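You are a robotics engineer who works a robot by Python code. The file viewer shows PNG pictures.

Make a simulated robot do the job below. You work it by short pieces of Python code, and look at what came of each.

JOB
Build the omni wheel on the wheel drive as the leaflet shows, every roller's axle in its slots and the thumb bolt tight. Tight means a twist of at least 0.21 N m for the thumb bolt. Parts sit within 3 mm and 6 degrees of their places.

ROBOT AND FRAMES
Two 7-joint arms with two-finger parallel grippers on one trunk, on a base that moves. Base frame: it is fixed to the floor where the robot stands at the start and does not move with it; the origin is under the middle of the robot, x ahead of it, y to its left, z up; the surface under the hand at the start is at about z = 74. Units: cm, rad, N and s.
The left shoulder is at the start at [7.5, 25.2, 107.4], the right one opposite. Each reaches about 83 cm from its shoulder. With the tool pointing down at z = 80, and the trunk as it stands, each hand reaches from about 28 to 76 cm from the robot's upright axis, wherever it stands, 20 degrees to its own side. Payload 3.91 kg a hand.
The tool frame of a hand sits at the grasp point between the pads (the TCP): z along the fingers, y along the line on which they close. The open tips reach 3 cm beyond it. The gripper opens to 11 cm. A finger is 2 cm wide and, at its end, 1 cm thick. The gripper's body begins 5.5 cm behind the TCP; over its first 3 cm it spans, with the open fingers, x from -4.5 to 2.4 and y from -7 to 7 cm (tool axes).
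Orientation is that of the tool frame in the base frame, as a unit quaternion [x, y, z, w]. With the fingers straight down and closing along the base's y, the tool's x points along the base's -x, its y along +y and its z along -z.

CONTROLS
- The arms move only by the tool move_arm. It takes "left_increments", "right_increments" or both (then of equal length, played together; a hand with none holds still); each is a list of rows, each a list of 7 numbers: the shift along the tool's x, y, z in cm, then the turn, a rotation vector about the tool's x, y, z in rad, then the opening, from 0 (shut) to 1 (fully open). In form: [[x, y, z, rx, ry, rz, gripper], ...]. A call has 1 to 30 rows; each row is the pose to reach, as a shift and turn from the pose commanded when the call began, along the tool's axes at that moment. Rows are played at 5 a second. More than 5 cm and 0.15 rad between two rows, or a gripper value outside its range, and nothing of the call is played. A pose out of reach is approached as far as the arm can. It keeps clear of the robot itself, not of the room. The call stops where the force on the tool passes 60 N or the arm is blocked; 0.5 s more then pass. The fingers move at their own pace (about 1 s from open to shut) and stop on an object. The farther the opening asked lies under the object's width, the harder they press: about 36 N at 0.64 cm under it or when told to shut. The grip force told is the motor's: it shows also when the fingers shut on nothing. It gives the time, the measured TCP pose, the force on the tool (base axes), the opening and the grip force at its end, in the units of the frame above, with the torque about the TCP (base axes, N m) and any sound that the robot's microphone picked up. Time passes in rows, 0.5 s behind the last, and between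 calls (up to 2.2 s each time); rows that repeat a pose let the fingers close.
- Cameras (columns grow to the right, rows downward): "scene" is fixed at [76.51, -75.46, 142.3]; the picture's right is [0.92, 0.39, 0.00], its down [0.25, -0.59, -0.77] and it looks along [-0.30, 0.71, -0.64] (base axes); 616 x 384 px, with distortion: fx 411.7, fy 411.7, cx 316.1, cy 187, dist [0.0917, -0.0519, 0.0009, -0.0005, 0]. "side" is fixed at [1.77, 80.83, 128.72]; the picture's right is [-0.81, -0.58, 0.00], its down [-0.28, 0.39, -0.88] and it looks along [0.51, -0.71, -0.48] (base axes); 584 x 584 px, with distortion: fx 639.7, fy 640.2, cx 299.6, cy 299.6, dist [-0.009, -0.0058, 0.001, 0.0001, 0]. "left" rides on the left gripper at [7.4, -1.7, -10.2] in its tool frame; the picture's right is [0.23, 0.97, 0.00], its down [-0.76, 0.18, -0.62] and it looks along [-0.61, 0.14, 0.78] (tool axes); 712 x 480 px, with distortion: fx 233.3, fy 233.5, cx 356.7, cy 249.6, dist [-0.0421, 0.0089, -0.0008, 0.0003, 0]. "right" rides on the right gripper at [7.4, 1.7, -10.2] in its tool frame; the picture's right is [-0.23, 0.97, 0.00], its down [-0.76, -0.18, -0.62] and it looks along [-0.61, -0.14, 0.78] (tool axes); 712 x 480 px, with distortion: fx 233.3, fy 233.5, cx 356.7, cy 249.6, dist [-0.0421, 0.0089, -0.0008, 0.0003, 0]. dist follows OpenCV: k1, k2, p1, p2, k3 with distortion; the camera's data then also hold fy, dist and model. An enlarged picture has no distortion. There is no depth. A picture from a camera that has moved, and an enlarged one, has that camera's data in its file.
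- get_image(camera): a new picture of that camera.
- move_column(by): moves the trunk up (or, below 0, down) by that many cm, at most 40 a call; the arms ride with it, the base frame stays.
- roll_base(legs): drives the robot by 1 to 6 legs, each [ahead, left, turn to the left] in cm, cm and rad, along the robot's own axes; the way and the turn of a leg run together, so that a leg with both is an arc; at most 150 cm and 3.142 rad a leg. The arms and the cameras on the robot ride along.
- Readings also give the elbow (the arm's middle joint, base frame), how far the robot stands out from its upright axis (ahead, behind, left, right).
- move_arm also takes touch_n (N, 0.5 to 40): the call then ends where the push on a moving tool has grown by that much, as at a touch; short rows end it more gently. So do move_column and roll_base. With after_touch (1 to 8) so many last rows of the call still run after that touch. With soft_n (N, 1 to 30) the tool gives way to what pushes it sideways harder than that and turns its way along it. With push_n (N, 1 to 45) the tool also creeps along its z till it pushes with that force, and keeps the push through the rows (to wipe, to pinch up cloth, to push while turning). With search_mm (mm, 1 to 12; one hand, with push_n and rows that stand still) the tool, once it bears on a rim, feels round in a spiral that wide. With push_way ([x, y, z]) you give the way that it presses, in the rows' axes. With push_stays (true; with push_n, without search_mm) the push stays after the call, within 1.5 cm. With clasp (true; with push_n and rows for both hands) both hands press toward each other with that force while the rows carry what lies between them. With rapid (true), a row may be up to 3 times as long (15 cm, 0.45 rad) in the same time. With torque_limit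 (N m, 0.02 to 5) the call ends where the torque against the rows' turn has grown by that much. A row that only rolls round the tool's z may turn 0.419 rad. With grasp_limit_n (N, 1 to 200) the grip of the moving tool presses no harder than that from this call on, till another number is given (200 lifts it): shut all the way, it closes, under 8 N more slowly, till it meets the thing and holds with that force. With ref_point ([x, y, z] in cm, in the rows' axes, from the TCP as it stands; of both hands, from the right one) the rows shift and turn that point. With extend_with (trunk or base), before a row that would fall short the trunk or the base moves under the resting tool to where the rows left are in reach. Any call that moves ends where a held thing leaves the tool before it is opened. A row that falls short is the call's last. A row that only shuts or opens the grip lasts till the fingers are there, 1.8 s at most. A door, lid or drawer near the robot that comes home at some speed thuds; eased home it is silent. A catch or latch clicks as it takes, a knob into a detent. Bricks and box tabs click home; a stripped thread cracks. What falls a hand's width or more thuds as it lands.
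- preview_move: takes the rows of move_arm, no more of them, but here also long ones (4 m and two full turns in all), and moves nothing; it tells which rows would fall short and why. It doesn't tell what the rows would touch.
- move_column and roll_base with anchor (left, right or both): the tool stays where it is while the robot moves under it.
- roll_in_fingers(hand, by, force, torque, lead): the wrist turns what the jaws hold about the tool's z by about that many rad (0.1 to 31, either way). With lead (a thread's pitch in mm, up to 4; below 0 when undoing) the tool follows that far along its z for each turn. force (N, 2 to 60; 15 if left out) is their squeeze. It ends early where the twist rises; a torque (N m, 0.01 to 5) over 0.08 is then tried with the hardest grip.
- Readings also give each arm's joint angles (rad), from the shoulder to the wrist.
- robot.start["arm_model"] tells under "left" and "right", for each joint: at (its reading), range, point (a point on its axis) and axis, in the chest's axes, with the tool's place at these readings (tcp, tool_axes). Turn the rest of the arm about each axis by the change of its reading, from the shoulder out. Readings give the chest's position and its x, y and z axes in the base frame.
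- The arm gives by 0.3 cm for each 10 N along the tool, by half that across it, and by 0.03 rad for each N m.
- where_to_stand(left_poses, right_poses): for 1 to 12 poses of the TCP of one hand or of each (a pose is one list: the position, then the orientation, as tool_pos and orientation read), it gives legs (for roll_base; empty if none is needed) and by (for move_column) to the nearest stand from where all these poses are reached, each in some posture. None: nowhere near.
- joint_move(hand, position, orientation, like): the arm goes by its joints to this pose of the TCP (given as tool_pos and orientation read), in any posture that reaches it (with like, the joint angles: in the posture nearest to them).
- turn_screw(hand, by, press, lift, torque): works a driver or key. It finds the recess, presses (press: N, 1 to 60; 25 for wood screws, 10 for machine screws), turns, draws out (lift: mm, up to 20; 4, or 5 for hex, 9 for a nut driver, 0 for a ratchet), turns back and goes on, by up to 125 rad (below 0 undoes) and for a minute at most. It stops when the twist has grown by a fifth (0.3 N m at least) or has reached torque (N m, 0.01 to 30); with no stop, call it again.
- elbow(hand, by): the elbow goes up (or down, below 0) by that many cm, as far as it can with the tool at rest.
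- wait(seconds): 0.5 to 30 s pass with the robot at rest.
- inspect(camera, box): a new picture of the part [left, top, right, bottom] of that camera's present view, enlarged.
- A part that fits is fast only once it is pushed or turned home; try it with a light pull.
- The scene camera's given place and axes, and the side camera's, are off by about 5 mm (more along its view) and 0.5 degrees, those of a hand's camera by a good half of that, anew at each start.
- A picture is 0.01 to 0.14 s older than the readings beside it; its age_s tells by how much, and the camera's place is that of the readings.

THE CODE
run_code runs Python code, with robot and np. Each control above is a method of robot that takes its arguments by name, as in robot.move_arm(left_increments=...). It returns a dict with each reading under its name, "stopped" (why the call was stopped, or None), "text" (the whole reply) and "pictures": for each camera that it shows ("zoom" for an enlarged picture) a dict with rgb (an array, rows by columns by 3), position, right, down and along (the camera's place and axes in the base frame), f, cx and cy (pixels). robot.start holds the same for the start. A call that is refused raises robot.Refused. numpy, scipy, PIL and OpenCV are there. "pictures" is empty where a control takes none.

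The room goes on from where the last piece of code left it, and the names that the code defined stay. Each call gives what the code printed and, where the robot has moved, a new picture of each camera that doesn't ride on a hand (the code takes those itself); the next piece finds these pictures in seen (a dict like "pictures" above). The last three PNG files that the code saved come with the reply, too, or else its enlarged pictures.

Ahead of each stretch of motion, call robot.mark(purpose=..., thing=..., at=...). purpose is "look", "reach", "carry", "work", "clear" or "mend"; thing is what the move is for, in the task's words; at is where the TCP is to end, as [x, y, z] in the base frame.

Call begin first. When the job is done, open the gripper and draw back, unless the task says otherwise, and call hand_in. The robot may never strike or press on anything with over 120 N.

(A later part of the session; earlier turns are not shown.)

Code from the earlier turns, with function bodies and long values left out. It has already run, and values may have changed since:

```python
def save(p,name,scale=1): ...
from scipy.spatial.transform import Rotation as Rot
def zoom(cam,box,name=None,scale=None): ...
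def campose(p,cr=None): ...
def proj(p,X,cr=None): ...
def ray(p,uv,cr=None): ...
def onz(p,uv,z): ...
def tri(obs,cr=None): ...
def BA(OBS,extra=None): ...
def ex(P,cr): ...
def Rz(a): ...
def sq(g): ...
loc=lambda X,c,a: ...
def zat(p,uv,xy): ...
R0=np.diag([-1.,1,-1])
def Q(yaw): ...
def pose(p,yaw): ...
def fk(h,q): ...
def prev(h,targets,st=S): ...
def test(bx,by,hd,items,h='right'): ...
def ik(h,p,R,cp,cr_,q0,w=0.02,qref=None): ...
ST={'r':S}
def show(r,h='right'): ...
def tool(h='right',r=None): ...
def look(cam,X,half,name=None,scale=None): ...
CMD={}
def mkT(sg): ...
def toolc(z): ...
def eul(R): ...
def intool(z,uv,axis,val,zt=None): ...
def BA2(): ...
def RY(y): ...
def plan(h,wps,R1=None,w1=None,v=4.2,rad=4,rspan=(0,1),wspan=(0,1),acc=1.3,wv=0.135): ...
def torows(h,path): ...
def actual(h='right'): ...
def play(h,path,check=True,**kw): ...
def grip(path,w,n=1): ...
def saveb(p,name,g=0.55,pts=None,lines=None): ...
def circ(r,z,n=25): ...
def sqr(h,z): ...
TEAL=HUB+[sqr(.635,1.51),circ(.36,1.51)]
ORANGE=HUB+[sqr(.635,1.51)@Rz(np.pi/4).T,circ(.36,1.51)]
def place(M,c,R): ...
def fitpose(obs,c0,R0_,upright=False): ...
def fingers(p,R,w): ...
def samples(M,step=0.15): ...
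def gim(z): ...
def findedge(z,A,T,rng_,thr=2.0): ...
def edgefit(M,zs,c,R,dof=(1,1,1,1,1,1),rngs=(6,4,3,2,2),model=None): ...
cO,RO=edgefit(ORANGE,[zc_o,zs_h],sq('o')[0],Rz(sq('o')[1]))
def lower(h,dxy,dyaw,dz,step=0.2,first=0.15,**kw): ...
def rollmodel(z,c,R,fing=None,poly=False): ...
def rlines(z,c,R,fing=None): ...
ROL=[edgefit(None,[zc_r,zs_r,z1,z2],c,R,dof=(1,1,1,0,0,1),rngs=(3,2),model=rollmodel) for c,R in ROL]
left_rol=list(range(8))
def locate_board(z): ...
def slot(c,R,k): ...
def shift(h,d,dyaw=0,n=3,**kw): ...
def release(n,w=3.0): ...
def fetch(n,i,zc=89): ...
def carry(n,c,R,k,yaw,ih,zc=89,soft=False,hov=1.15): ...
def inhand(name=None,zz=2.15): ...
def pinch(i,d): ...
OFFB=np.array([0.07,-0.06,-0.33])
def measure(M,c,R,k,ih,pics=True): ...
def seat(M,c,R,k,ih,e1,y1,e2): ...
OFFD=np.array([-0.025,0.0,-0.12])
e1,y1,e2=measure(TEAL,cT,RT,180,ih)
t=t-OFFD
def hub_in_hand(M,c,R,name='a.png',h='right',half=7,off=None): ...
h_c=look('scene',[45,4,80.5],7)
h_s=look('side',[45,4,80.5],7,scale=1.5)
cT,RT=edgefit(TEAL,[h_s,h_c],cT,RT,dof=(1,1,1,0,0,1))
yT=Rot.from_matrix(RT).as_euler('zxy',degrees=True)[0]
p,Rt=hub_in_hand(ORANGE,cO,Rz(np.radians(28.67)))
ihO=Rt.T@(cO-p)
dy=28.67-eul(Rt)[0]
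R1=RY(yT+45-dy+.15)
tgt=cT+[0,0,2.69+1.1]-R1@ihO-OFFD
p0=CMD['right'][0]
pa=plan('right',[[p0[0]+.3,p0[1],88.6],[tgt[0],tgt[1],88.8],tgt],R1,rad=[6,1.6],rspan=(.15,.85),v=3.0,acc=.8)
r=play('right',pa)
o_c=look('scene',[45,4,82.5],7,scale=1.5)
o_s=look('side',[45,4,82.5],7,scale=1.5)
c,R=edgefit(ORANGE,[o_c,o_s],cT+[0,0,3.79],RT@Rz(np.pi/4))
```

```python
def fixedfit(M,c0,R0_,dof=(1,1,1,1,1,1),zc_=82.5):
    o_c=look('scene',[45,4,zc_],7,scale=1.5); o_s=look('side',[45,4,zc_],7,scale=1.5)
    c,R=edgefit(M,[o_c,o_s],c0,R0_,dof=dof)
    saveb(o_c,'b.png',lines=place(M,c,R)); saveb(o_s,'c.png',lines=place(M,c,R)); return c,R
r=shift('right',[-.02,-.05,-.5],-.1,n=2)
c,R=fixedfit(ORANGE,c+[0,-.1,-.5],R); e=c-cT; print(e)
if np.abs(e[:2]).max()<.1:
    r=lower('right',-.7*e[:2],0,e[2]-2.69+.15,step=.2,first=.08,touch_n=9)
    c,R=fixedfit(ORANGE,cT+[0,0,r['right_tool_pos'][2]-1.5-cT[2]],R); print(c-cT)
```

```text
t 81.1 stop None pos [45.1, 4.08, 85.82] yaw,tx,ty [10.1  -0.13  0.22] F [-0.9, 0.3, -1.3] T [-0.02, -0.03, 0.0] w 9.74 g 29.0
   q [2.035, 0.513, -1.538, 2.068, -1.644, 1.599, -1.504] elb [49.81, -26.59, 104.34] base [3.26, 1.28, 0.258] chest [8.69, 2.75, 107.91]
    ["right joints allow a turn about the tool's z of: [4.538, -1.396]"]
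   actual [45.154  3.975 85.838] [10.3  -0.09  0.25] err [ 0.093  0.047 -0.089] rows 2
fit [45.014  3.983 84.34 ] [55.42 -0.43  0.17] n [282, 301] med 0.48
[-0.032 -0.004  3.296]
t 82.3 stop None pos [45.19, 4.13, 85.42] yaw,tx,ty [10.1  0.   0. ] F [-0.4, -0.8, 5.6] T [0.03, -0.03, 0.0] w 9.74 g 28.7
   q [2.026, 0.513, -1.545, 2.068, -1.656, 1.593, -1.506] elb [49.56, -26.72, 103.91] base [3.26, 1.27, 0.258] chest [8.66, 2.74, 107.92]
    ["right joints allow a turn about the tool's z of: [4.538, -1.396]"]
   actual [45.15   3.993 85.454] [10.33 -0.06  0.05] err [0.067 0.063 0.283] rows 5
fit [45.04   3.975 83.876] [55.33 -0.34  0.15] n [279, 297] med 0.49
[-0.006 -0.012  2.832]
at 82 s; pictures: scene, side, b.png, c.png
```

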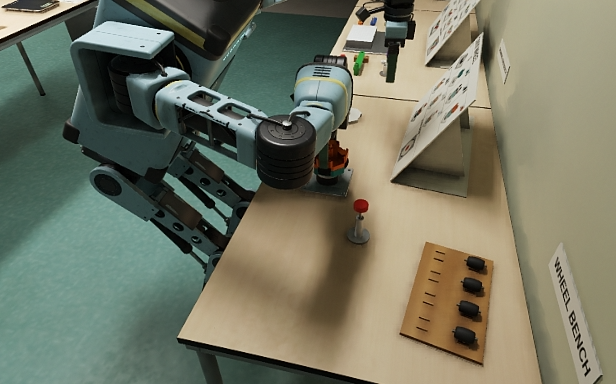

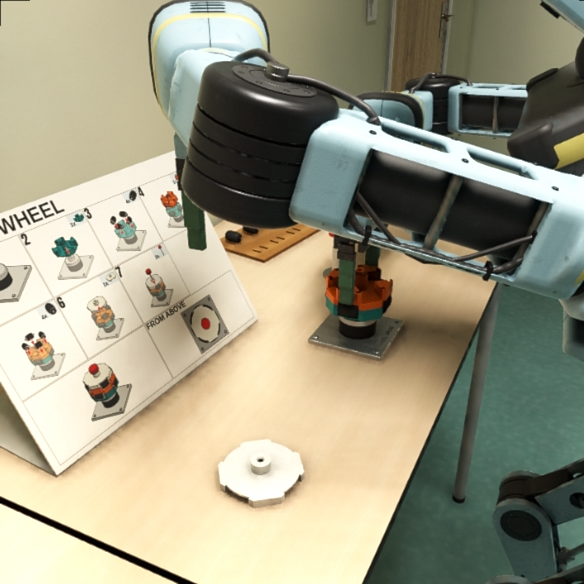

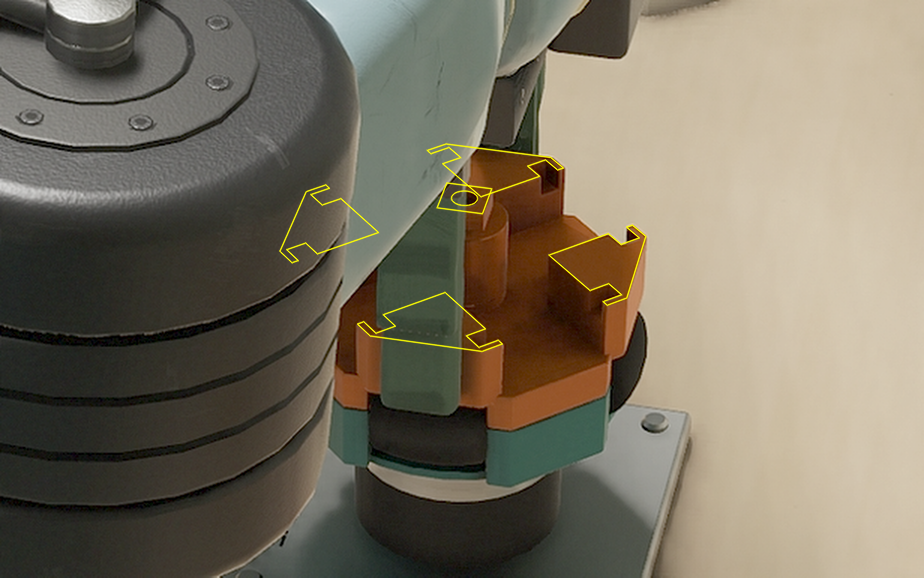

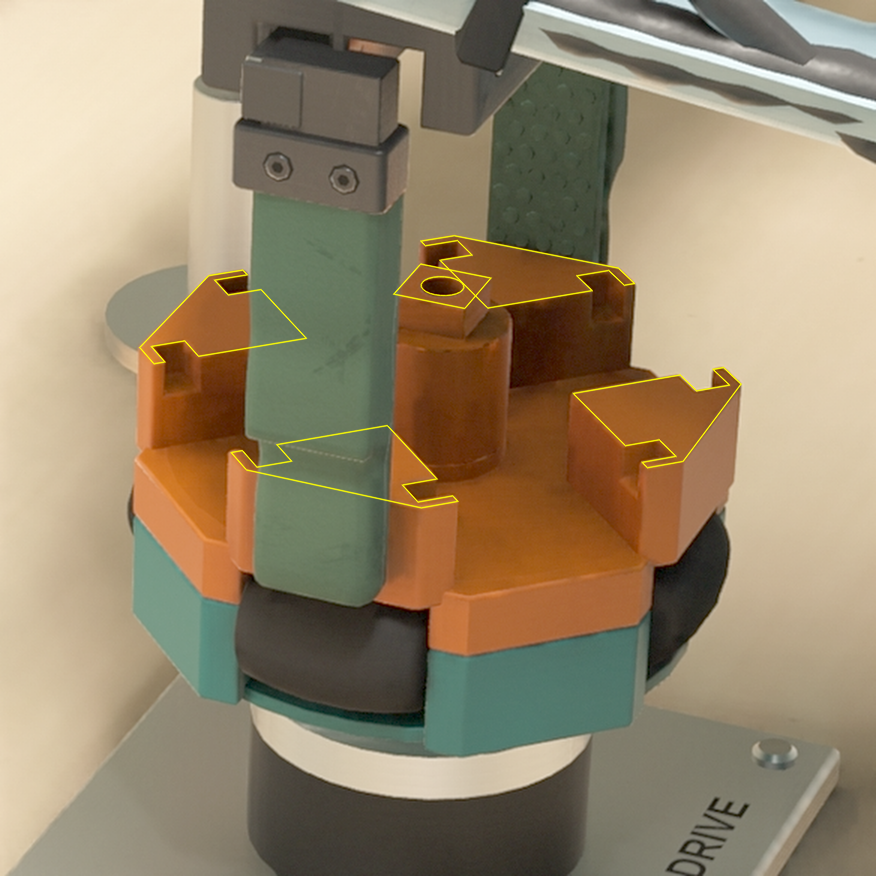

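```python
c=CMD['right']; robot.mark(purpose='clear',thing='orange hub',at=[50.0,2.0,92.0])
r=play('right',[(c[0],c[1],11.)],check=False)
p0=CMD['right'][0]
pa=plan('right',[[p0[0],p0[1],92],[56,-1.2,91]],RY(7),None,rad=3,rspan=(.4,1),v=3.5,acc=.9)
r=play('right',pa)
cU,RU=fixedfit(ORANGE,np.array([45.04,3.975,83.876]),R)
dB=np.array([8.3,-0.8,0])
def tst(h,p,y):
    q=robot.where_to_stand(**{h+'_poses':[pose(np.array(p)-dB,y)]}); return q.get('legs'),q.get('by')
for k,y in ((0,-34.7),(90,55.3),(180,-34.7),(270,55.3)):
    s=slot(cU,RU,k); print(k,s,tst('right',s+[0,0,2],y),tst('right',s+[0,0,8],y),prev('right',[(s+[0,0,8]-dB,y),(s+[0,0,2]-dB,y)],ST['r']))
for i in range(4,8): print(prev('right',[(ROL[i][0]+[0,0,13]-dB,1),(ROL[i][0]+[0,0,2.3]-dB,1)],ST['r']))
print(tst('left',[37.8,37.6,78],0),tst('left',[45,4,88],0),tst('right',[45,4,97],10),tst('right',[59,-11.6,97],10))
```

```text
t 83.3 stop None pos [45.19, 4.13, 85.42] yaw,tx,ty [10.1  -0.12  0.1 ] F [0.2, 0.3, 0.2] T [0.0, -0.04, 0.0] w 10.99 g 0.1
   q [2.026, 0.513, -1.545, 2.068, -1.655, 1.593, -1.506] elb [49.56, -26.72, 103.91] base [3.26, 1.28, 0.258] chest [8.68, 2.75, 107.91]
    ["right joints allow a turn about the tool's z of: [4.538, -1.396]"]
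   actual [45.153  3.997 85.452] [10.33 -0.1   0.14] err [0.07  0.066 0.281] rows 1
t 85.6 stop None pos [56.14, -1.13, 91.01] yaw,tx,ty [ 7.    0.24 -0.1 ] F [0.0, -0.1, -0.3] T [-0.01, 0.0, -0.03] w 10.99 g 0.0
   q [2.096, 0.654, -1.443, 1.819, -1.567, 1.677, -1.84] elb [48.51, -31.23, 106.6] base [3.26, 1.28, 0.258] chest [8.68, 2.76, 107.91]
    ["right joints allow a turn about the tool's z of: [4.712, -1.047]"]
   actual [56.171 -1.313 90.9  ] [ 7.    0.35 -0.04] err [ 0.171 -0.113 -0.1  ] rows 9
fit [45.039  3.983 83.89 ] [55.09  0.06  0.26] n [213, 321] med 0.48
0 [47.339  7.279 83.882] ([], 0.0) ([], 0.0) every row is in reach
90 [41.742  6.283 83.907] ([], 0.0) ([], 0.0) every row is in reach
180 [42.738  0.686 83.897] ([], 0.0) ([], 0.0) every row is in reach
270 [48.335  1.682 83.872] ([], 0.0) ([], 0.0) every row is in reach
every row is in reach
every row is in reach
every row is in reach
every row is in reach
([], 0.0) ([], 0.0) ([], 0.0) ([], 0.0)
at 86 s; pictures: scene, side, b.png, c.png
```

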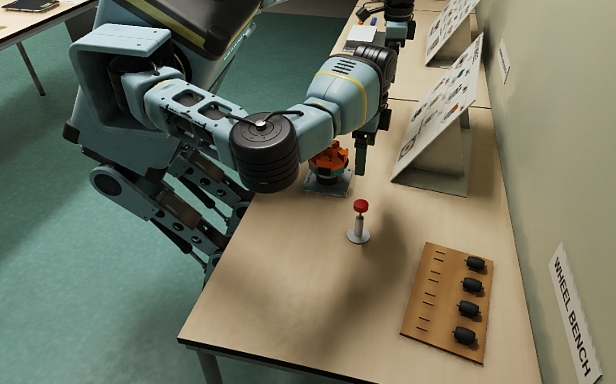

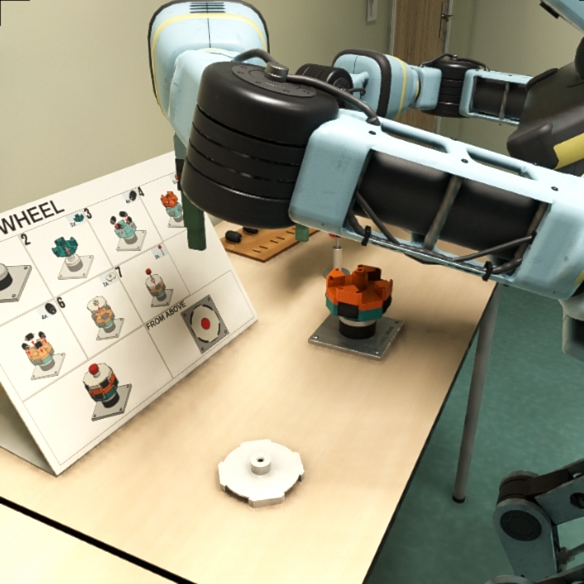

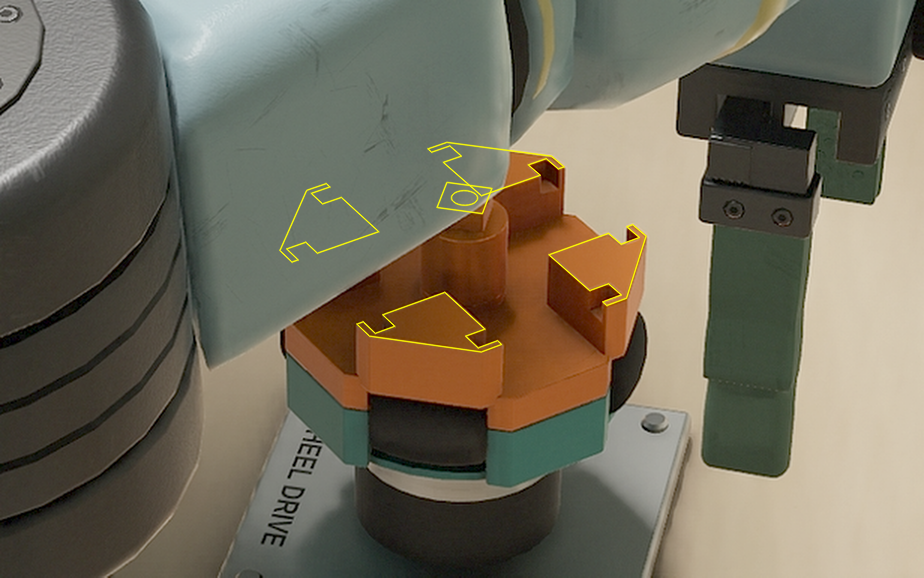

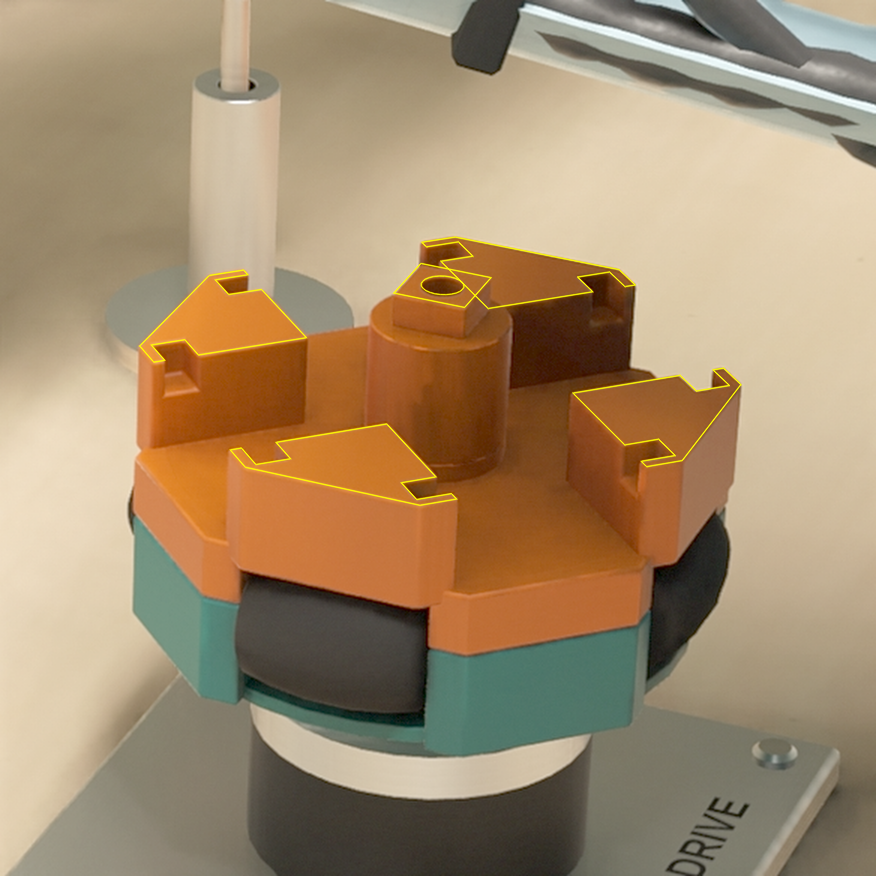

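```python
cU,RU=np.array([45.04,3.98,83.885]),Rz(np.radians(55.2))
rc=ROL[4][0]; robot.mark(purpose='reach',thing='roller 5',at=[float(v) for v in rc+[0,0,2.35]])
b0=np.array([3.26,1.277,0.258])
r=show(robot.roll_base(legs=[[7.8,-2.9,0.0]])); assert r['stopped'] is None
b1=np.array(r['robot x, y, heading']); G=Rz(b1[2]-b0[2])
pc=G@(CMD['right'][0]-[b0[0],b0[1],0])+[b1[0],b1[1],0]; Rc=G@CMD['right'][1]
pa_,Ra_=actual(); print(pc,eul(Rc),pa_,eul(Ra_),r['right_tool_pos'])
CMD['right']=[pc,Rc,11.]
t=rc+[0,0,2.28]-OFFB
pa=plan('right',[[t[0],t[1],87.5],t+[0,0,3.0]],RY(1.1),4.1,rad=4.5,rspan=(0,.7),wspan=(0,.6),acc=.9)
r=play('right',pa)
z=look('right',rc,7,scale=1.5); pt,d=locate_board(z); print('tool minus roller',pt-rc,'offset',pt-CMD['right'][0]); saveb(z,'a.png',lines=sum([rlines(z,ROL[j][0]+d,Rz(.012)) for j in left_rol],[]))
z=look('scene',rc+[0,0,2],7,scale=1.5); saveb(z,'b.png',lines=fingers(pt,*CMD['right'][1:]))
```

```text
t 87.0 stop None pos [64.51, -1.88, 90.79] yaw,tx,ty [7. 0. 0.] F [-0.5, 0.5, 0.1] T [-0.03, 0.05, -0.04] w 10.99 g 0.1
   q [2.1, 0.651, -1.445, 1.813, -1.567, 1.682, -1.84] elb [57.17, -31.75, 106.6] base [11.2, 0.57, 0.255] chest [16.95, 2.05, 108.04]
[63.932 -2.065 91.   ] [6.828 0.    0.   ] [64.468 -2.017 91.035] [7.    0.049 0.033] [64.51, -1.88, 90.79]
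t 89.5 stop None pos [84.41, -10.95, 81.47] yaw,tx,ty [1.26 0.11 0.  ] F [0.3, 0.1, -0.6] T [0.02, -0.01, -0.03] w 4.08 g 0.1
   q [1.981, 0.489, -1.477, 0.853, -1.682, 1.504, -2.539] elb [57.78, -26.64, 102.72] base [11.24, 0.56, 0.255] chest [16.92, 2.05, 108.05]
    ["right joints allow a turn about the tool's z of: [5.585, -0.349]"]
   actual [ 84.485 -11.108  81.356] [1.35 0.04 0.02] err [ 0.518 -0.064  0.032] rows 11
fit [ 76.979 -11.338  75.959] [0. 0. 0.] n [209] med 0.48
tool minus roller [0.492 0.113 5.422] offset [ 0.562  0.053 -0.188]
at 89 s; pictures: scene, side, a.png, b.png
```

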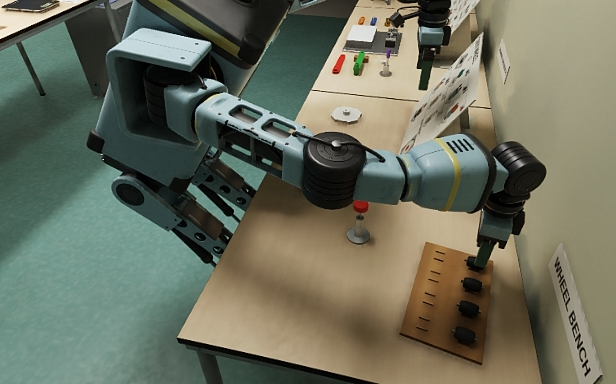

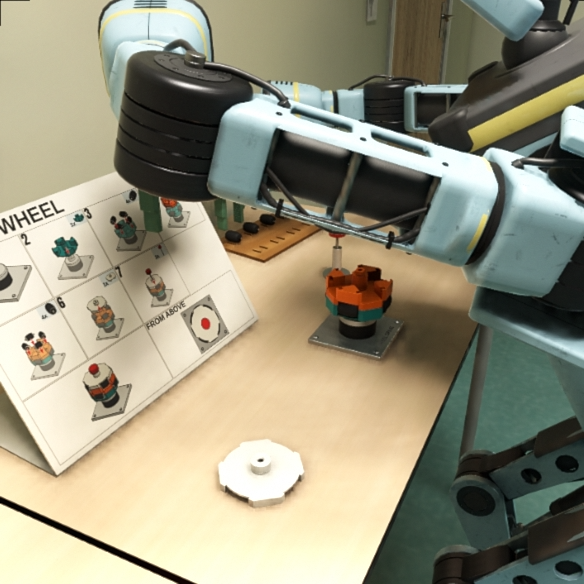

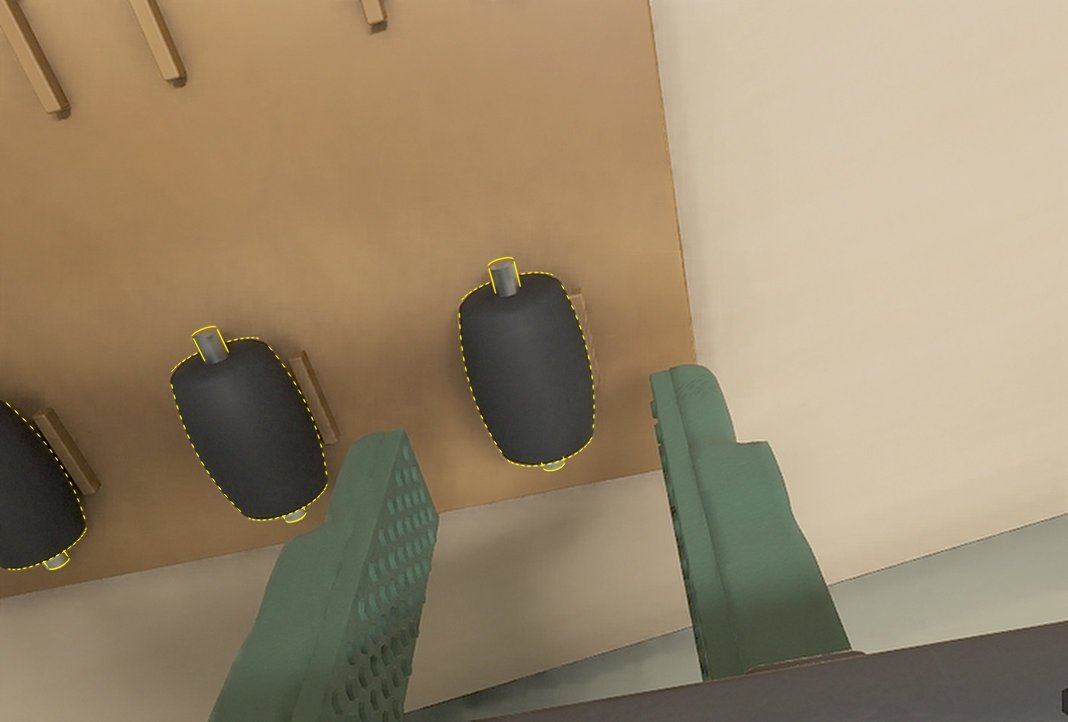

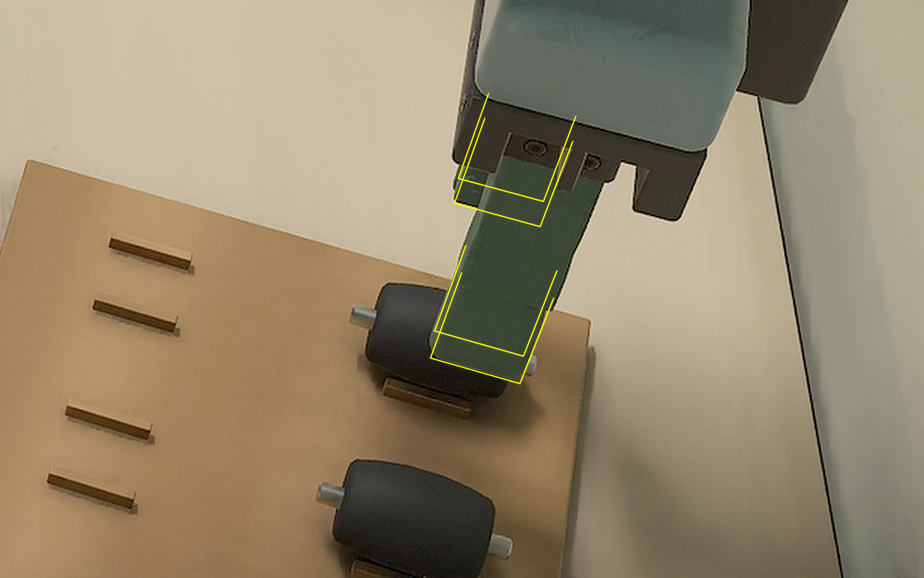

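```python
CMD['right'][0]=CMD['right'][0]+[0.42,0.11,0.06]; CMD['right'][1]=Rz(np.radians(.3))@CMD['right'][1]
OFFB=np.array([0.12,-0.06,-0.32])
t=rc+[0,0,2.28]-OFFB; p0=CMD['right'][0]
r=play('right',plan('right',[[t[0],t[1],p0[2]-1.2],t],RY(1.1),v=1.4,acc=.7,rad=.6))
z=look('right',rc,7,scale=1.5); pt,d=locate_board(z); d=pt-rc; print(d)
ih=pinch(4,d); ih=ih+[-.02,0,.04]
r=carry(5,cU,RU,0,-34.3,ih,zc=91,soft=ST['r']['right_gripper_width']>2.38)
e1,y1,e2=measure(ORANGE,cU,RU,0,ih)
```

```text
t 90.8 stop None pos [84.07, -11.11, 78.23] yaw,tx,ty [ 0.8  -0.    0.11] F [0.1, 0.5, 0.4] T [0.01, 0.01, 0.01] w 4.08 g 0.0
   q [1.93, 0.489, -1.484, 0.857, -1.696, 1.454, -2.525] elb [57.95, -26.68, 101.14] base [11.24, 0.56, 0.255] chest [16.91, 2.05, 108.05]
    ["right joints allow a turn about the tool's z of: [5.585, -0.349]"]
   actual [ 84.068 -11.127  78.423] [0.78 0.07 0.19] err [ 0.151 -0.083  0.109] rows 5
fit [ 77.021 -11.283  76.144] [0. 0. 0.] n [183] med 0.51
[0.033 0.04  2.304]
t 92.1 stop None pos [84.12, -11.07, 78.22] yaw,tx,ty [ 0.8  -0.12  0.11] F [-0.9, -0.2, 0.0] T [-0.01, -0.04, 0.0] w 2.26 g 17.4
   q [1.932, 0.485, -1.484, 0.852, -1.696, 1.456, -2.529] elb [57.58, -26.31, 101.1] base [11.24, 0.56, 0.255] chest [16.92, 2.06, 108.05]
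    ["right joints allow a turn about the tool's z of: [5.585, -0.349]"]
   actual [ 84.118 -11.097  78.423] [0.8  0.05 0.2 ] err [ 0.202 -0.053  0.109] rows 1
fit [ 84.106 -11.095  76.101] [0.08 0.06 0.18] n [57] med 0.34
in tool [ 0.007 -0.002  2.324]
t 96.2 stop None pos [47.54, 7.38, 87.3] yaw,tx,ty [-34.44  -0.14  -0.08] F [0.4, -0.9, 0.1] T [-0.01, -0.01, 0.0] w 2.26 g 17.3
   q [2.046, 0.337, -1.515, 2.105, -1.62, 1.637, -0.517] elb [58.48, -21.19, 104.29] base [11.24, 0.56, 0.255] chest [16.91, 2.05, 108.09]
    ["right joints allow a turn about the tool's z of: [3.491, -2.443]"]
   actual [47.62   7.38  87.364] [-34.2   -0.16   0.02] err [ 0.27   0.09  -0.155] rows 18
fit [45.184  4.048 84.   ] [54.81  0.    0.  ] n [313] med 0.43
fit [47.463  7.3   84.884] [-34.39  -0.16   0.02] n [58] med 0.47
fit [47.463  7.332 84.958] [-34.39  -0.16   0.02] n [55, 42, 29] med 0.6
in tool [-0.02  -0.012  2.364] [-0.003  0.014  2.29 ] tool offset [ 0.104  0.038 -0.271]
HAND err [0.128 0.019 0.999] yaw 0.69  JOINT err [0.129 0.051 1.073]
at 96 s; pictures: scene, side, a.png, b.png, c.png
```

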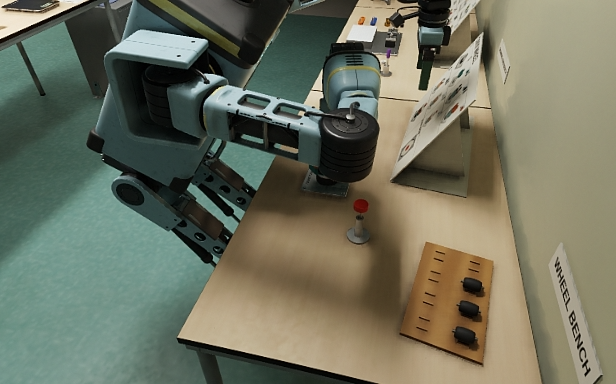

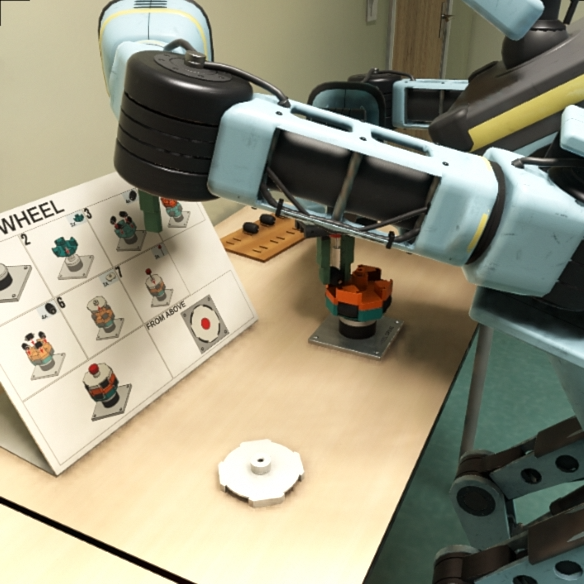

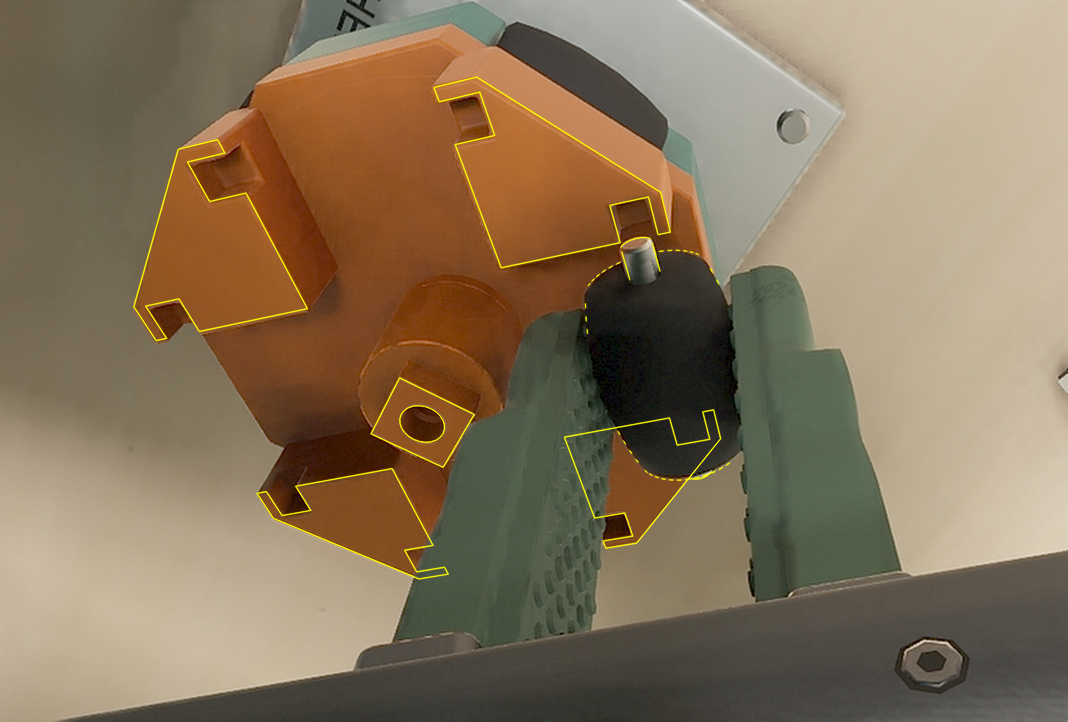

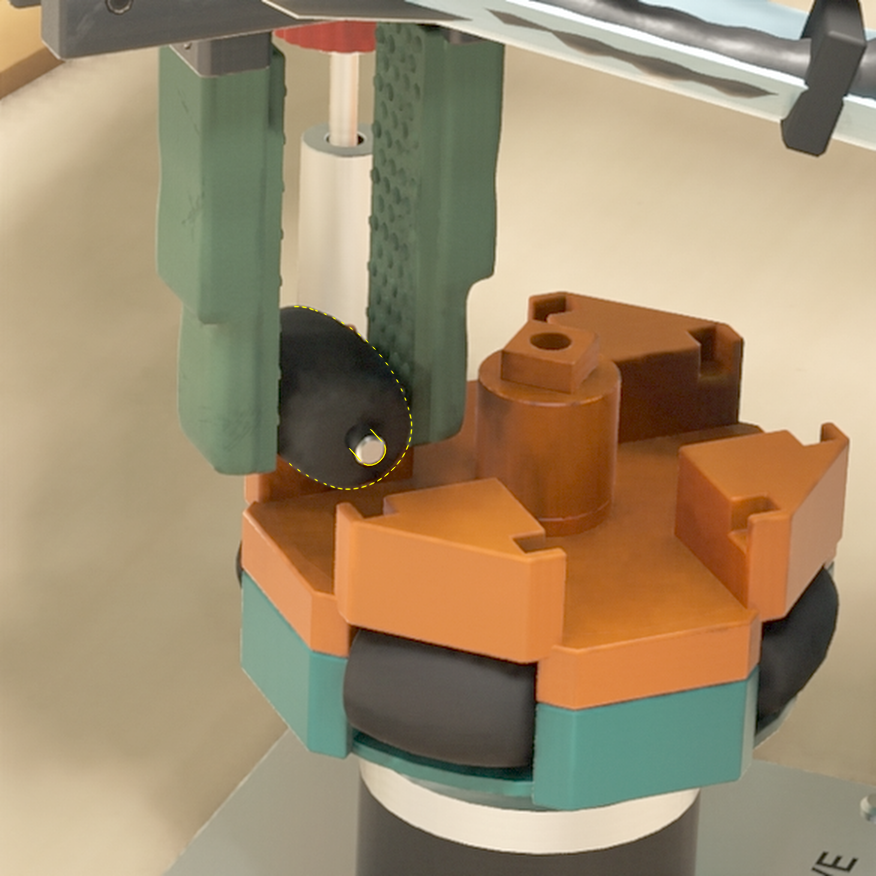

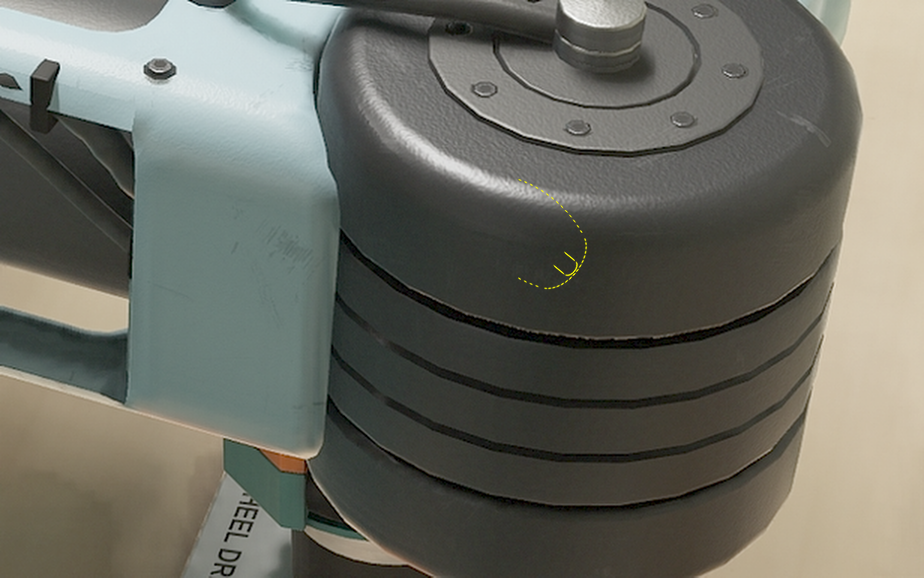

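```python
def measure(M,c,R,k,ih,pics=True):
    s=slot(c,R,k); w=ST['r']['right_gripper_width']; mod=lambda z,c,R:rollmodel(z,c,R,w)
    zr=look('right',(s+c)/2+[0,0,.5],6); zs=look('side',(s+c)/2,7,scale=1.5)
    p,Rt=toolc(zr)
    ch_,Rh_=edgefit(M,[zr],c+(p-CMD['right'][0]-OFFD),R,dof=(1,1,1,0,0,1),rngs=(10,7,5,3,2))
    G=R@Rh_.T; zr['position']=G@(np.array(zr['position'])-ch_)+c; zr['_R']=G@zr['_R']; p,Rt=toolc(zr)
    cr_,Rr_=edgefit(None,[zr],p+Rt@ih,Rt@R0,dof=(1,1,0,0,0,1),rngs=(6,4,3),model=mod)
    e1=cr_-s; y1=(Rot.from_matrix(R.T@Rt@R0).as_euler('zxy',degrees=True)[0]-.4+45)%90-45
    cf,Rf=edgefit(None,[zr,zs],cr_,Rr_,dof=(1,1,1,0,0,0),rngs=(4,3,2),model=mod)
    print('in tool',Rt.T@(cr_-p),Rt.T@(cf-p),'tool offset',p-CMD['right'][0])
    print('HAND err',e1,'yaw',round(y1,2),' JOINT err',cf-s)
    if pics:
        zr['s']=1.5; saveb(zr,'a.png',lines=place(M,c,R)+rlines(zr,cf,Rf,w)); saveb(zs,'b.png',lines=rlines(zs,cf,Rf,w))
    return e1,y1,cf-s
OFFD=np.array([0.04,0.0,-0.2])
print(seat(ORANGE,cU,RU,0,np.array([0.0,0,2.32]),e1*[1.3,1.3,1],y1,e2*[1.3,1.3,1]))
```

```text
t 97.1 stop None pos [47.44, 7.47, 86.78] yaw,tx,ty [-34.8   -0.11   0.03] F [0.9, -0.2, -0.4] T [0.0, -0.02, -0.02] w 2.26 g 16.4
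   q [2.035, 0.333, -1.525, 2.107, -1.634, 1.63, -0.504] elb [58.23, -21.32, 104.17] base [11.24, 0.56, 0.255] chest [16.91, 2.05, 108.09]
    ["right joints allow a turn about the tool's z of: [3.491, -2.443]"]
   actual [47.502  7.314 86.8  ] [-34.8   -0.17   0.07] err [ 0.236  0.052 -0.044] rows 3
fit [45.178  3.898 83.995] [54.93  0.    0.  ] n [316] med 0.57
fit [47.343  7.407 84.37 ] [-35.08  -0.17   0.07] n [54] med 0.46
fit [47.328  7.423 84.398] [-35.08  -0.17   0.07] n [50, 54] med 0.49
in tool [0.006 0.004 2.32 ] [0.027 0.008 2.292] tool offset [ 0.083  0.145 -0.154]
HAND err [0.009 0.126 0.485] yaw -0.14  JOINT err [-0.006  0.141  0.513]
t 98.5 stop None pos [47.49, 7.29, 85.87] yaw,tx,ty [-34.8   -0.11   0.03] F [-0.1, -0.1, -0.5] T [-0.01, 0.0, 0.02] w 2.26 g 16.7
   q [2.021, 0.34, -1.539, 2.108, -1.656, 1.621, -0.508] elb [58.31, -21.27, 103.58] base [11.24, 0.56, 0.255] chest [16.91, 2.05, 108.09]
    ["right joints allow a turn about the tool's z of: [3.491, -2.443]"]
   actual [47.521  7.246 85.943] [-34.63  -0.08   0.06] err [ 0.254  0.08  -0.076] rows 5
fit [45.194  3.962 84.02 ] [55.21  0.    0.  ] n [301] med 0.43
fit [47.374  7.248 83.487] [-35.29  -0.08   0.06] n [56] med 0.56
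fit [47.346  7.274 83.508] [-35.29  -0.08   0.06] n [49, 35] med 0.39
in tool [-0.014 -0.005  2.32 ] [ 0.025 -0.     2.299] tool offset [ 0.101  0.098 -0.211]
HAND err [ 0.04  -0.033 -0.398] yaw -0.24  JOINT err [ 0.011 -0.007 -0.377]
True
at 99 s; pictures: scene, side, a.png, b.png
```

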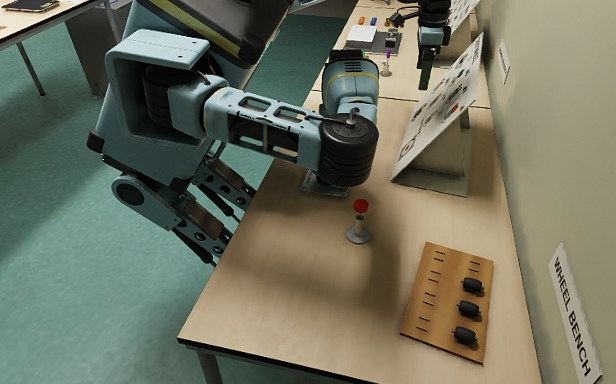

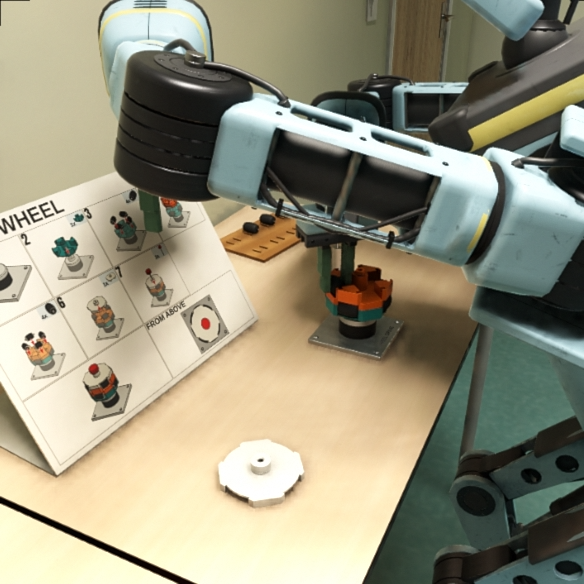

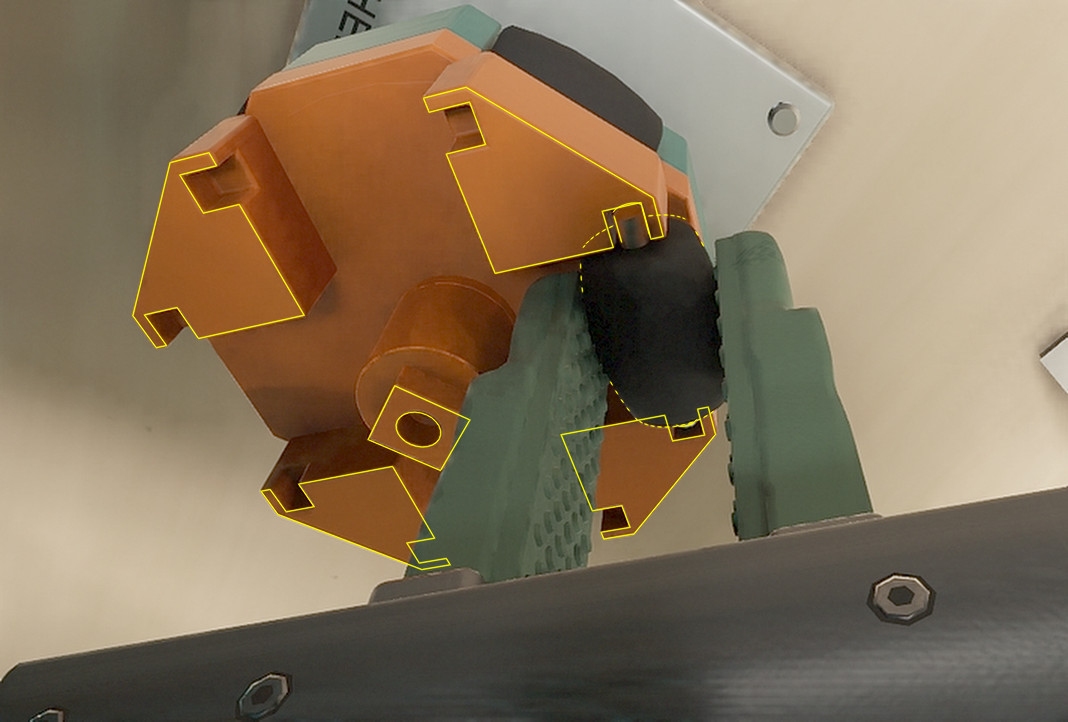

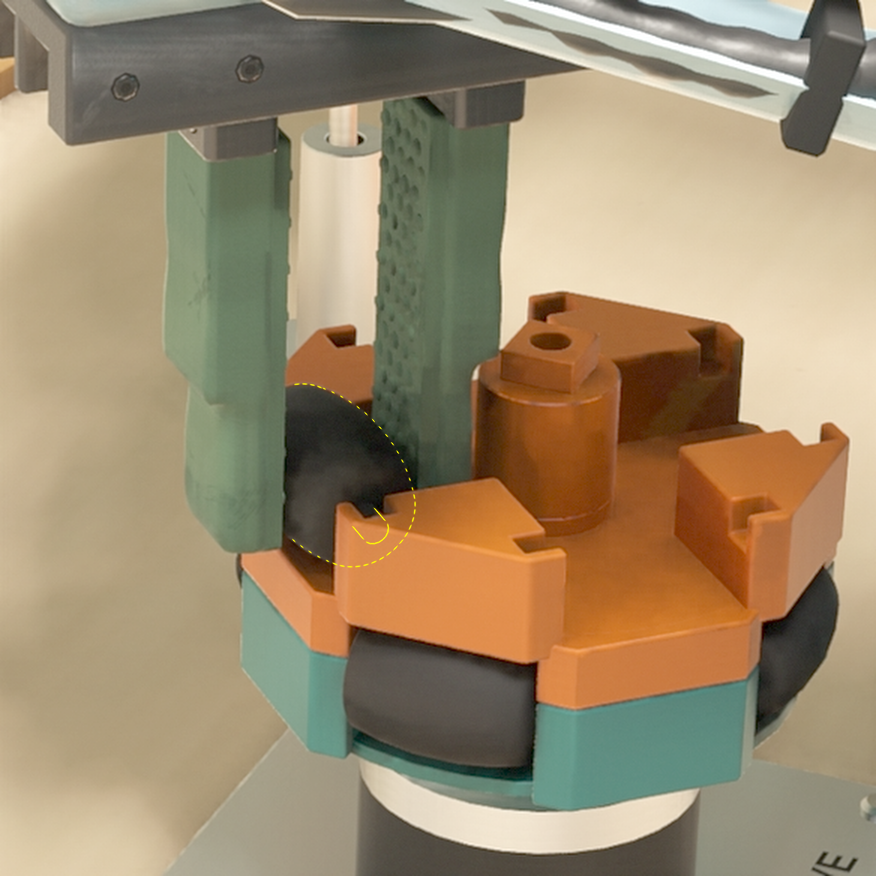

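```python
OFFD=np.array([0.1,0.1,-0.2]); OFFB=np.array([0.15,-0.03,-0.32])
release(5); d=fetch(6,5,zc=90); ih=pinch(5,d)
r=carry(6,cU,RU,180,-34.5,ih,zc=91,soft=ST['r']['right_gripper_width']>2.38)
e1,y1,e2=measure(ORANGE,cU,RU,180,ih)
```

```text
t 99.1 stop None pos [47.49, 7.29, 85.87] yaw,tx,ty [-34.8   -0.11   0.03] F [-0.1, 0.3, 0.8] T [0.0, -0.03, 0.01] w 2.97 g 0.1
   q [2.021, 0.34, -1.539, 2.108, -1.656, 1.621, -0.508] elb [58.31, -21.27, 103.58] base [11.24, 0.56, 0.255] chest [16.91, 2.05, 108.09]
    ["right joints allow a turn about the tool's z of: [3.491, -2.443]"]
   actual [47.529  7.247 85.941] [-34.64  -0.06   0.07] err [ 0.261  0.081 -0.078] rows 1
t 103.3 stop None pos [84.01, -16.77, 78.3] yaw,tx,ty [ 1.03 -0.11 -0.  ] F [-0.6, 0.8, -1.6] T [0.04, -0.03, 0.0] w 4.07 g 0.0
   q [1.909, 0.62, -1.452, 0.932, -1.709, 1.461, -2.588] elb [56.92, -30.74, 101.03] base [11.24, 0.56, 0.255] chest [16.92, 2.05, 108.06]
    ["right joints allow a turn about the tool's z of: [5.585, -0.349]"]
   actual [ 83.976 -16.917  78.365] [ 1.22 -0.03  0.05] err [ 0.016 -0.016  0.051] rows 19
fit [ 76.972 -11.191  76.13 ] [0. 0. 0.] n [159] med 0.5
tool minus roller [-0.084 -0.017  2.261]
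t 104.4 stop None pos [84.01, -16.78, 78.3] yaw,tx,ty [ 1.03 -0.11 -0.  ] F [0.5, -0.1, -0.7] T [0.02, 0.02, -0.03] w 2.27 g 16.8
   q [1.909, 0.62, -1.452, 0.932, -1.709, 1.459, -2.588] elb [56.92, -30.74, 101.03] base [11.24, 0.56, 0.255] chest [16.91, 2.05, 108.06]
    ["right joints allow a turn about the tool's z of: [5.585, -0.349]"]
   actual [ 83.981 -16.925  78.368] [ 1.23 -0.02  0.02] err [ 0.02  -0.024  0.054] rows 1
fit [ 84.047 -16.921  76.087] [ 1.16 -0.02  0.02] n [57] med 1.05
in tool [-0.067  0.004  2.281]
t 108.6 stop None pos [42.77, 0.82, 87.42] yaw,tx,ty [-34.66   0.     0.  ] F [-0.4, 0.8, -1.0] T [0.0, 0.03, 0.01] w 2.27 g 17.0
   q [2.03, 0.469, -1.506, 2.403, -1.613, 1.648, -0.349] elb [58.07, -26.0, 104.12] base [11.24, 0.56, 0.255] chest [16.92, 2.05, 108.04]
    ["right joints allow a turn about the tool's z of: [3.316, -2.618]"]
   actual [42.881  0.734 87.532] [-34.46  -0.01  -0.01] err [0.293 0.12  0.016] rows 19
fit [45.2    3.984 84.109] [55.09  0.    0.  ] n [279] med 0.37
fit [42.787  0.695 85.027] [-34.43  -0.01  -0.01] n [59] med 0.76
fit [42.787  0.695 85.028] [-34.43  -0.01  -0.01] n [51, 51] med 0.61
in tool [-0.066  0.008  2.281] [-0.066  0.009  2.281] tool offset [ 0.139  0.111 -0.208]
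HAND err [0.041 0.016 1.142] yaw 0.05  JOINT err [0.041 0.016 1.143]
at 109 s; pictures: scene, side, a.png, b.png
```

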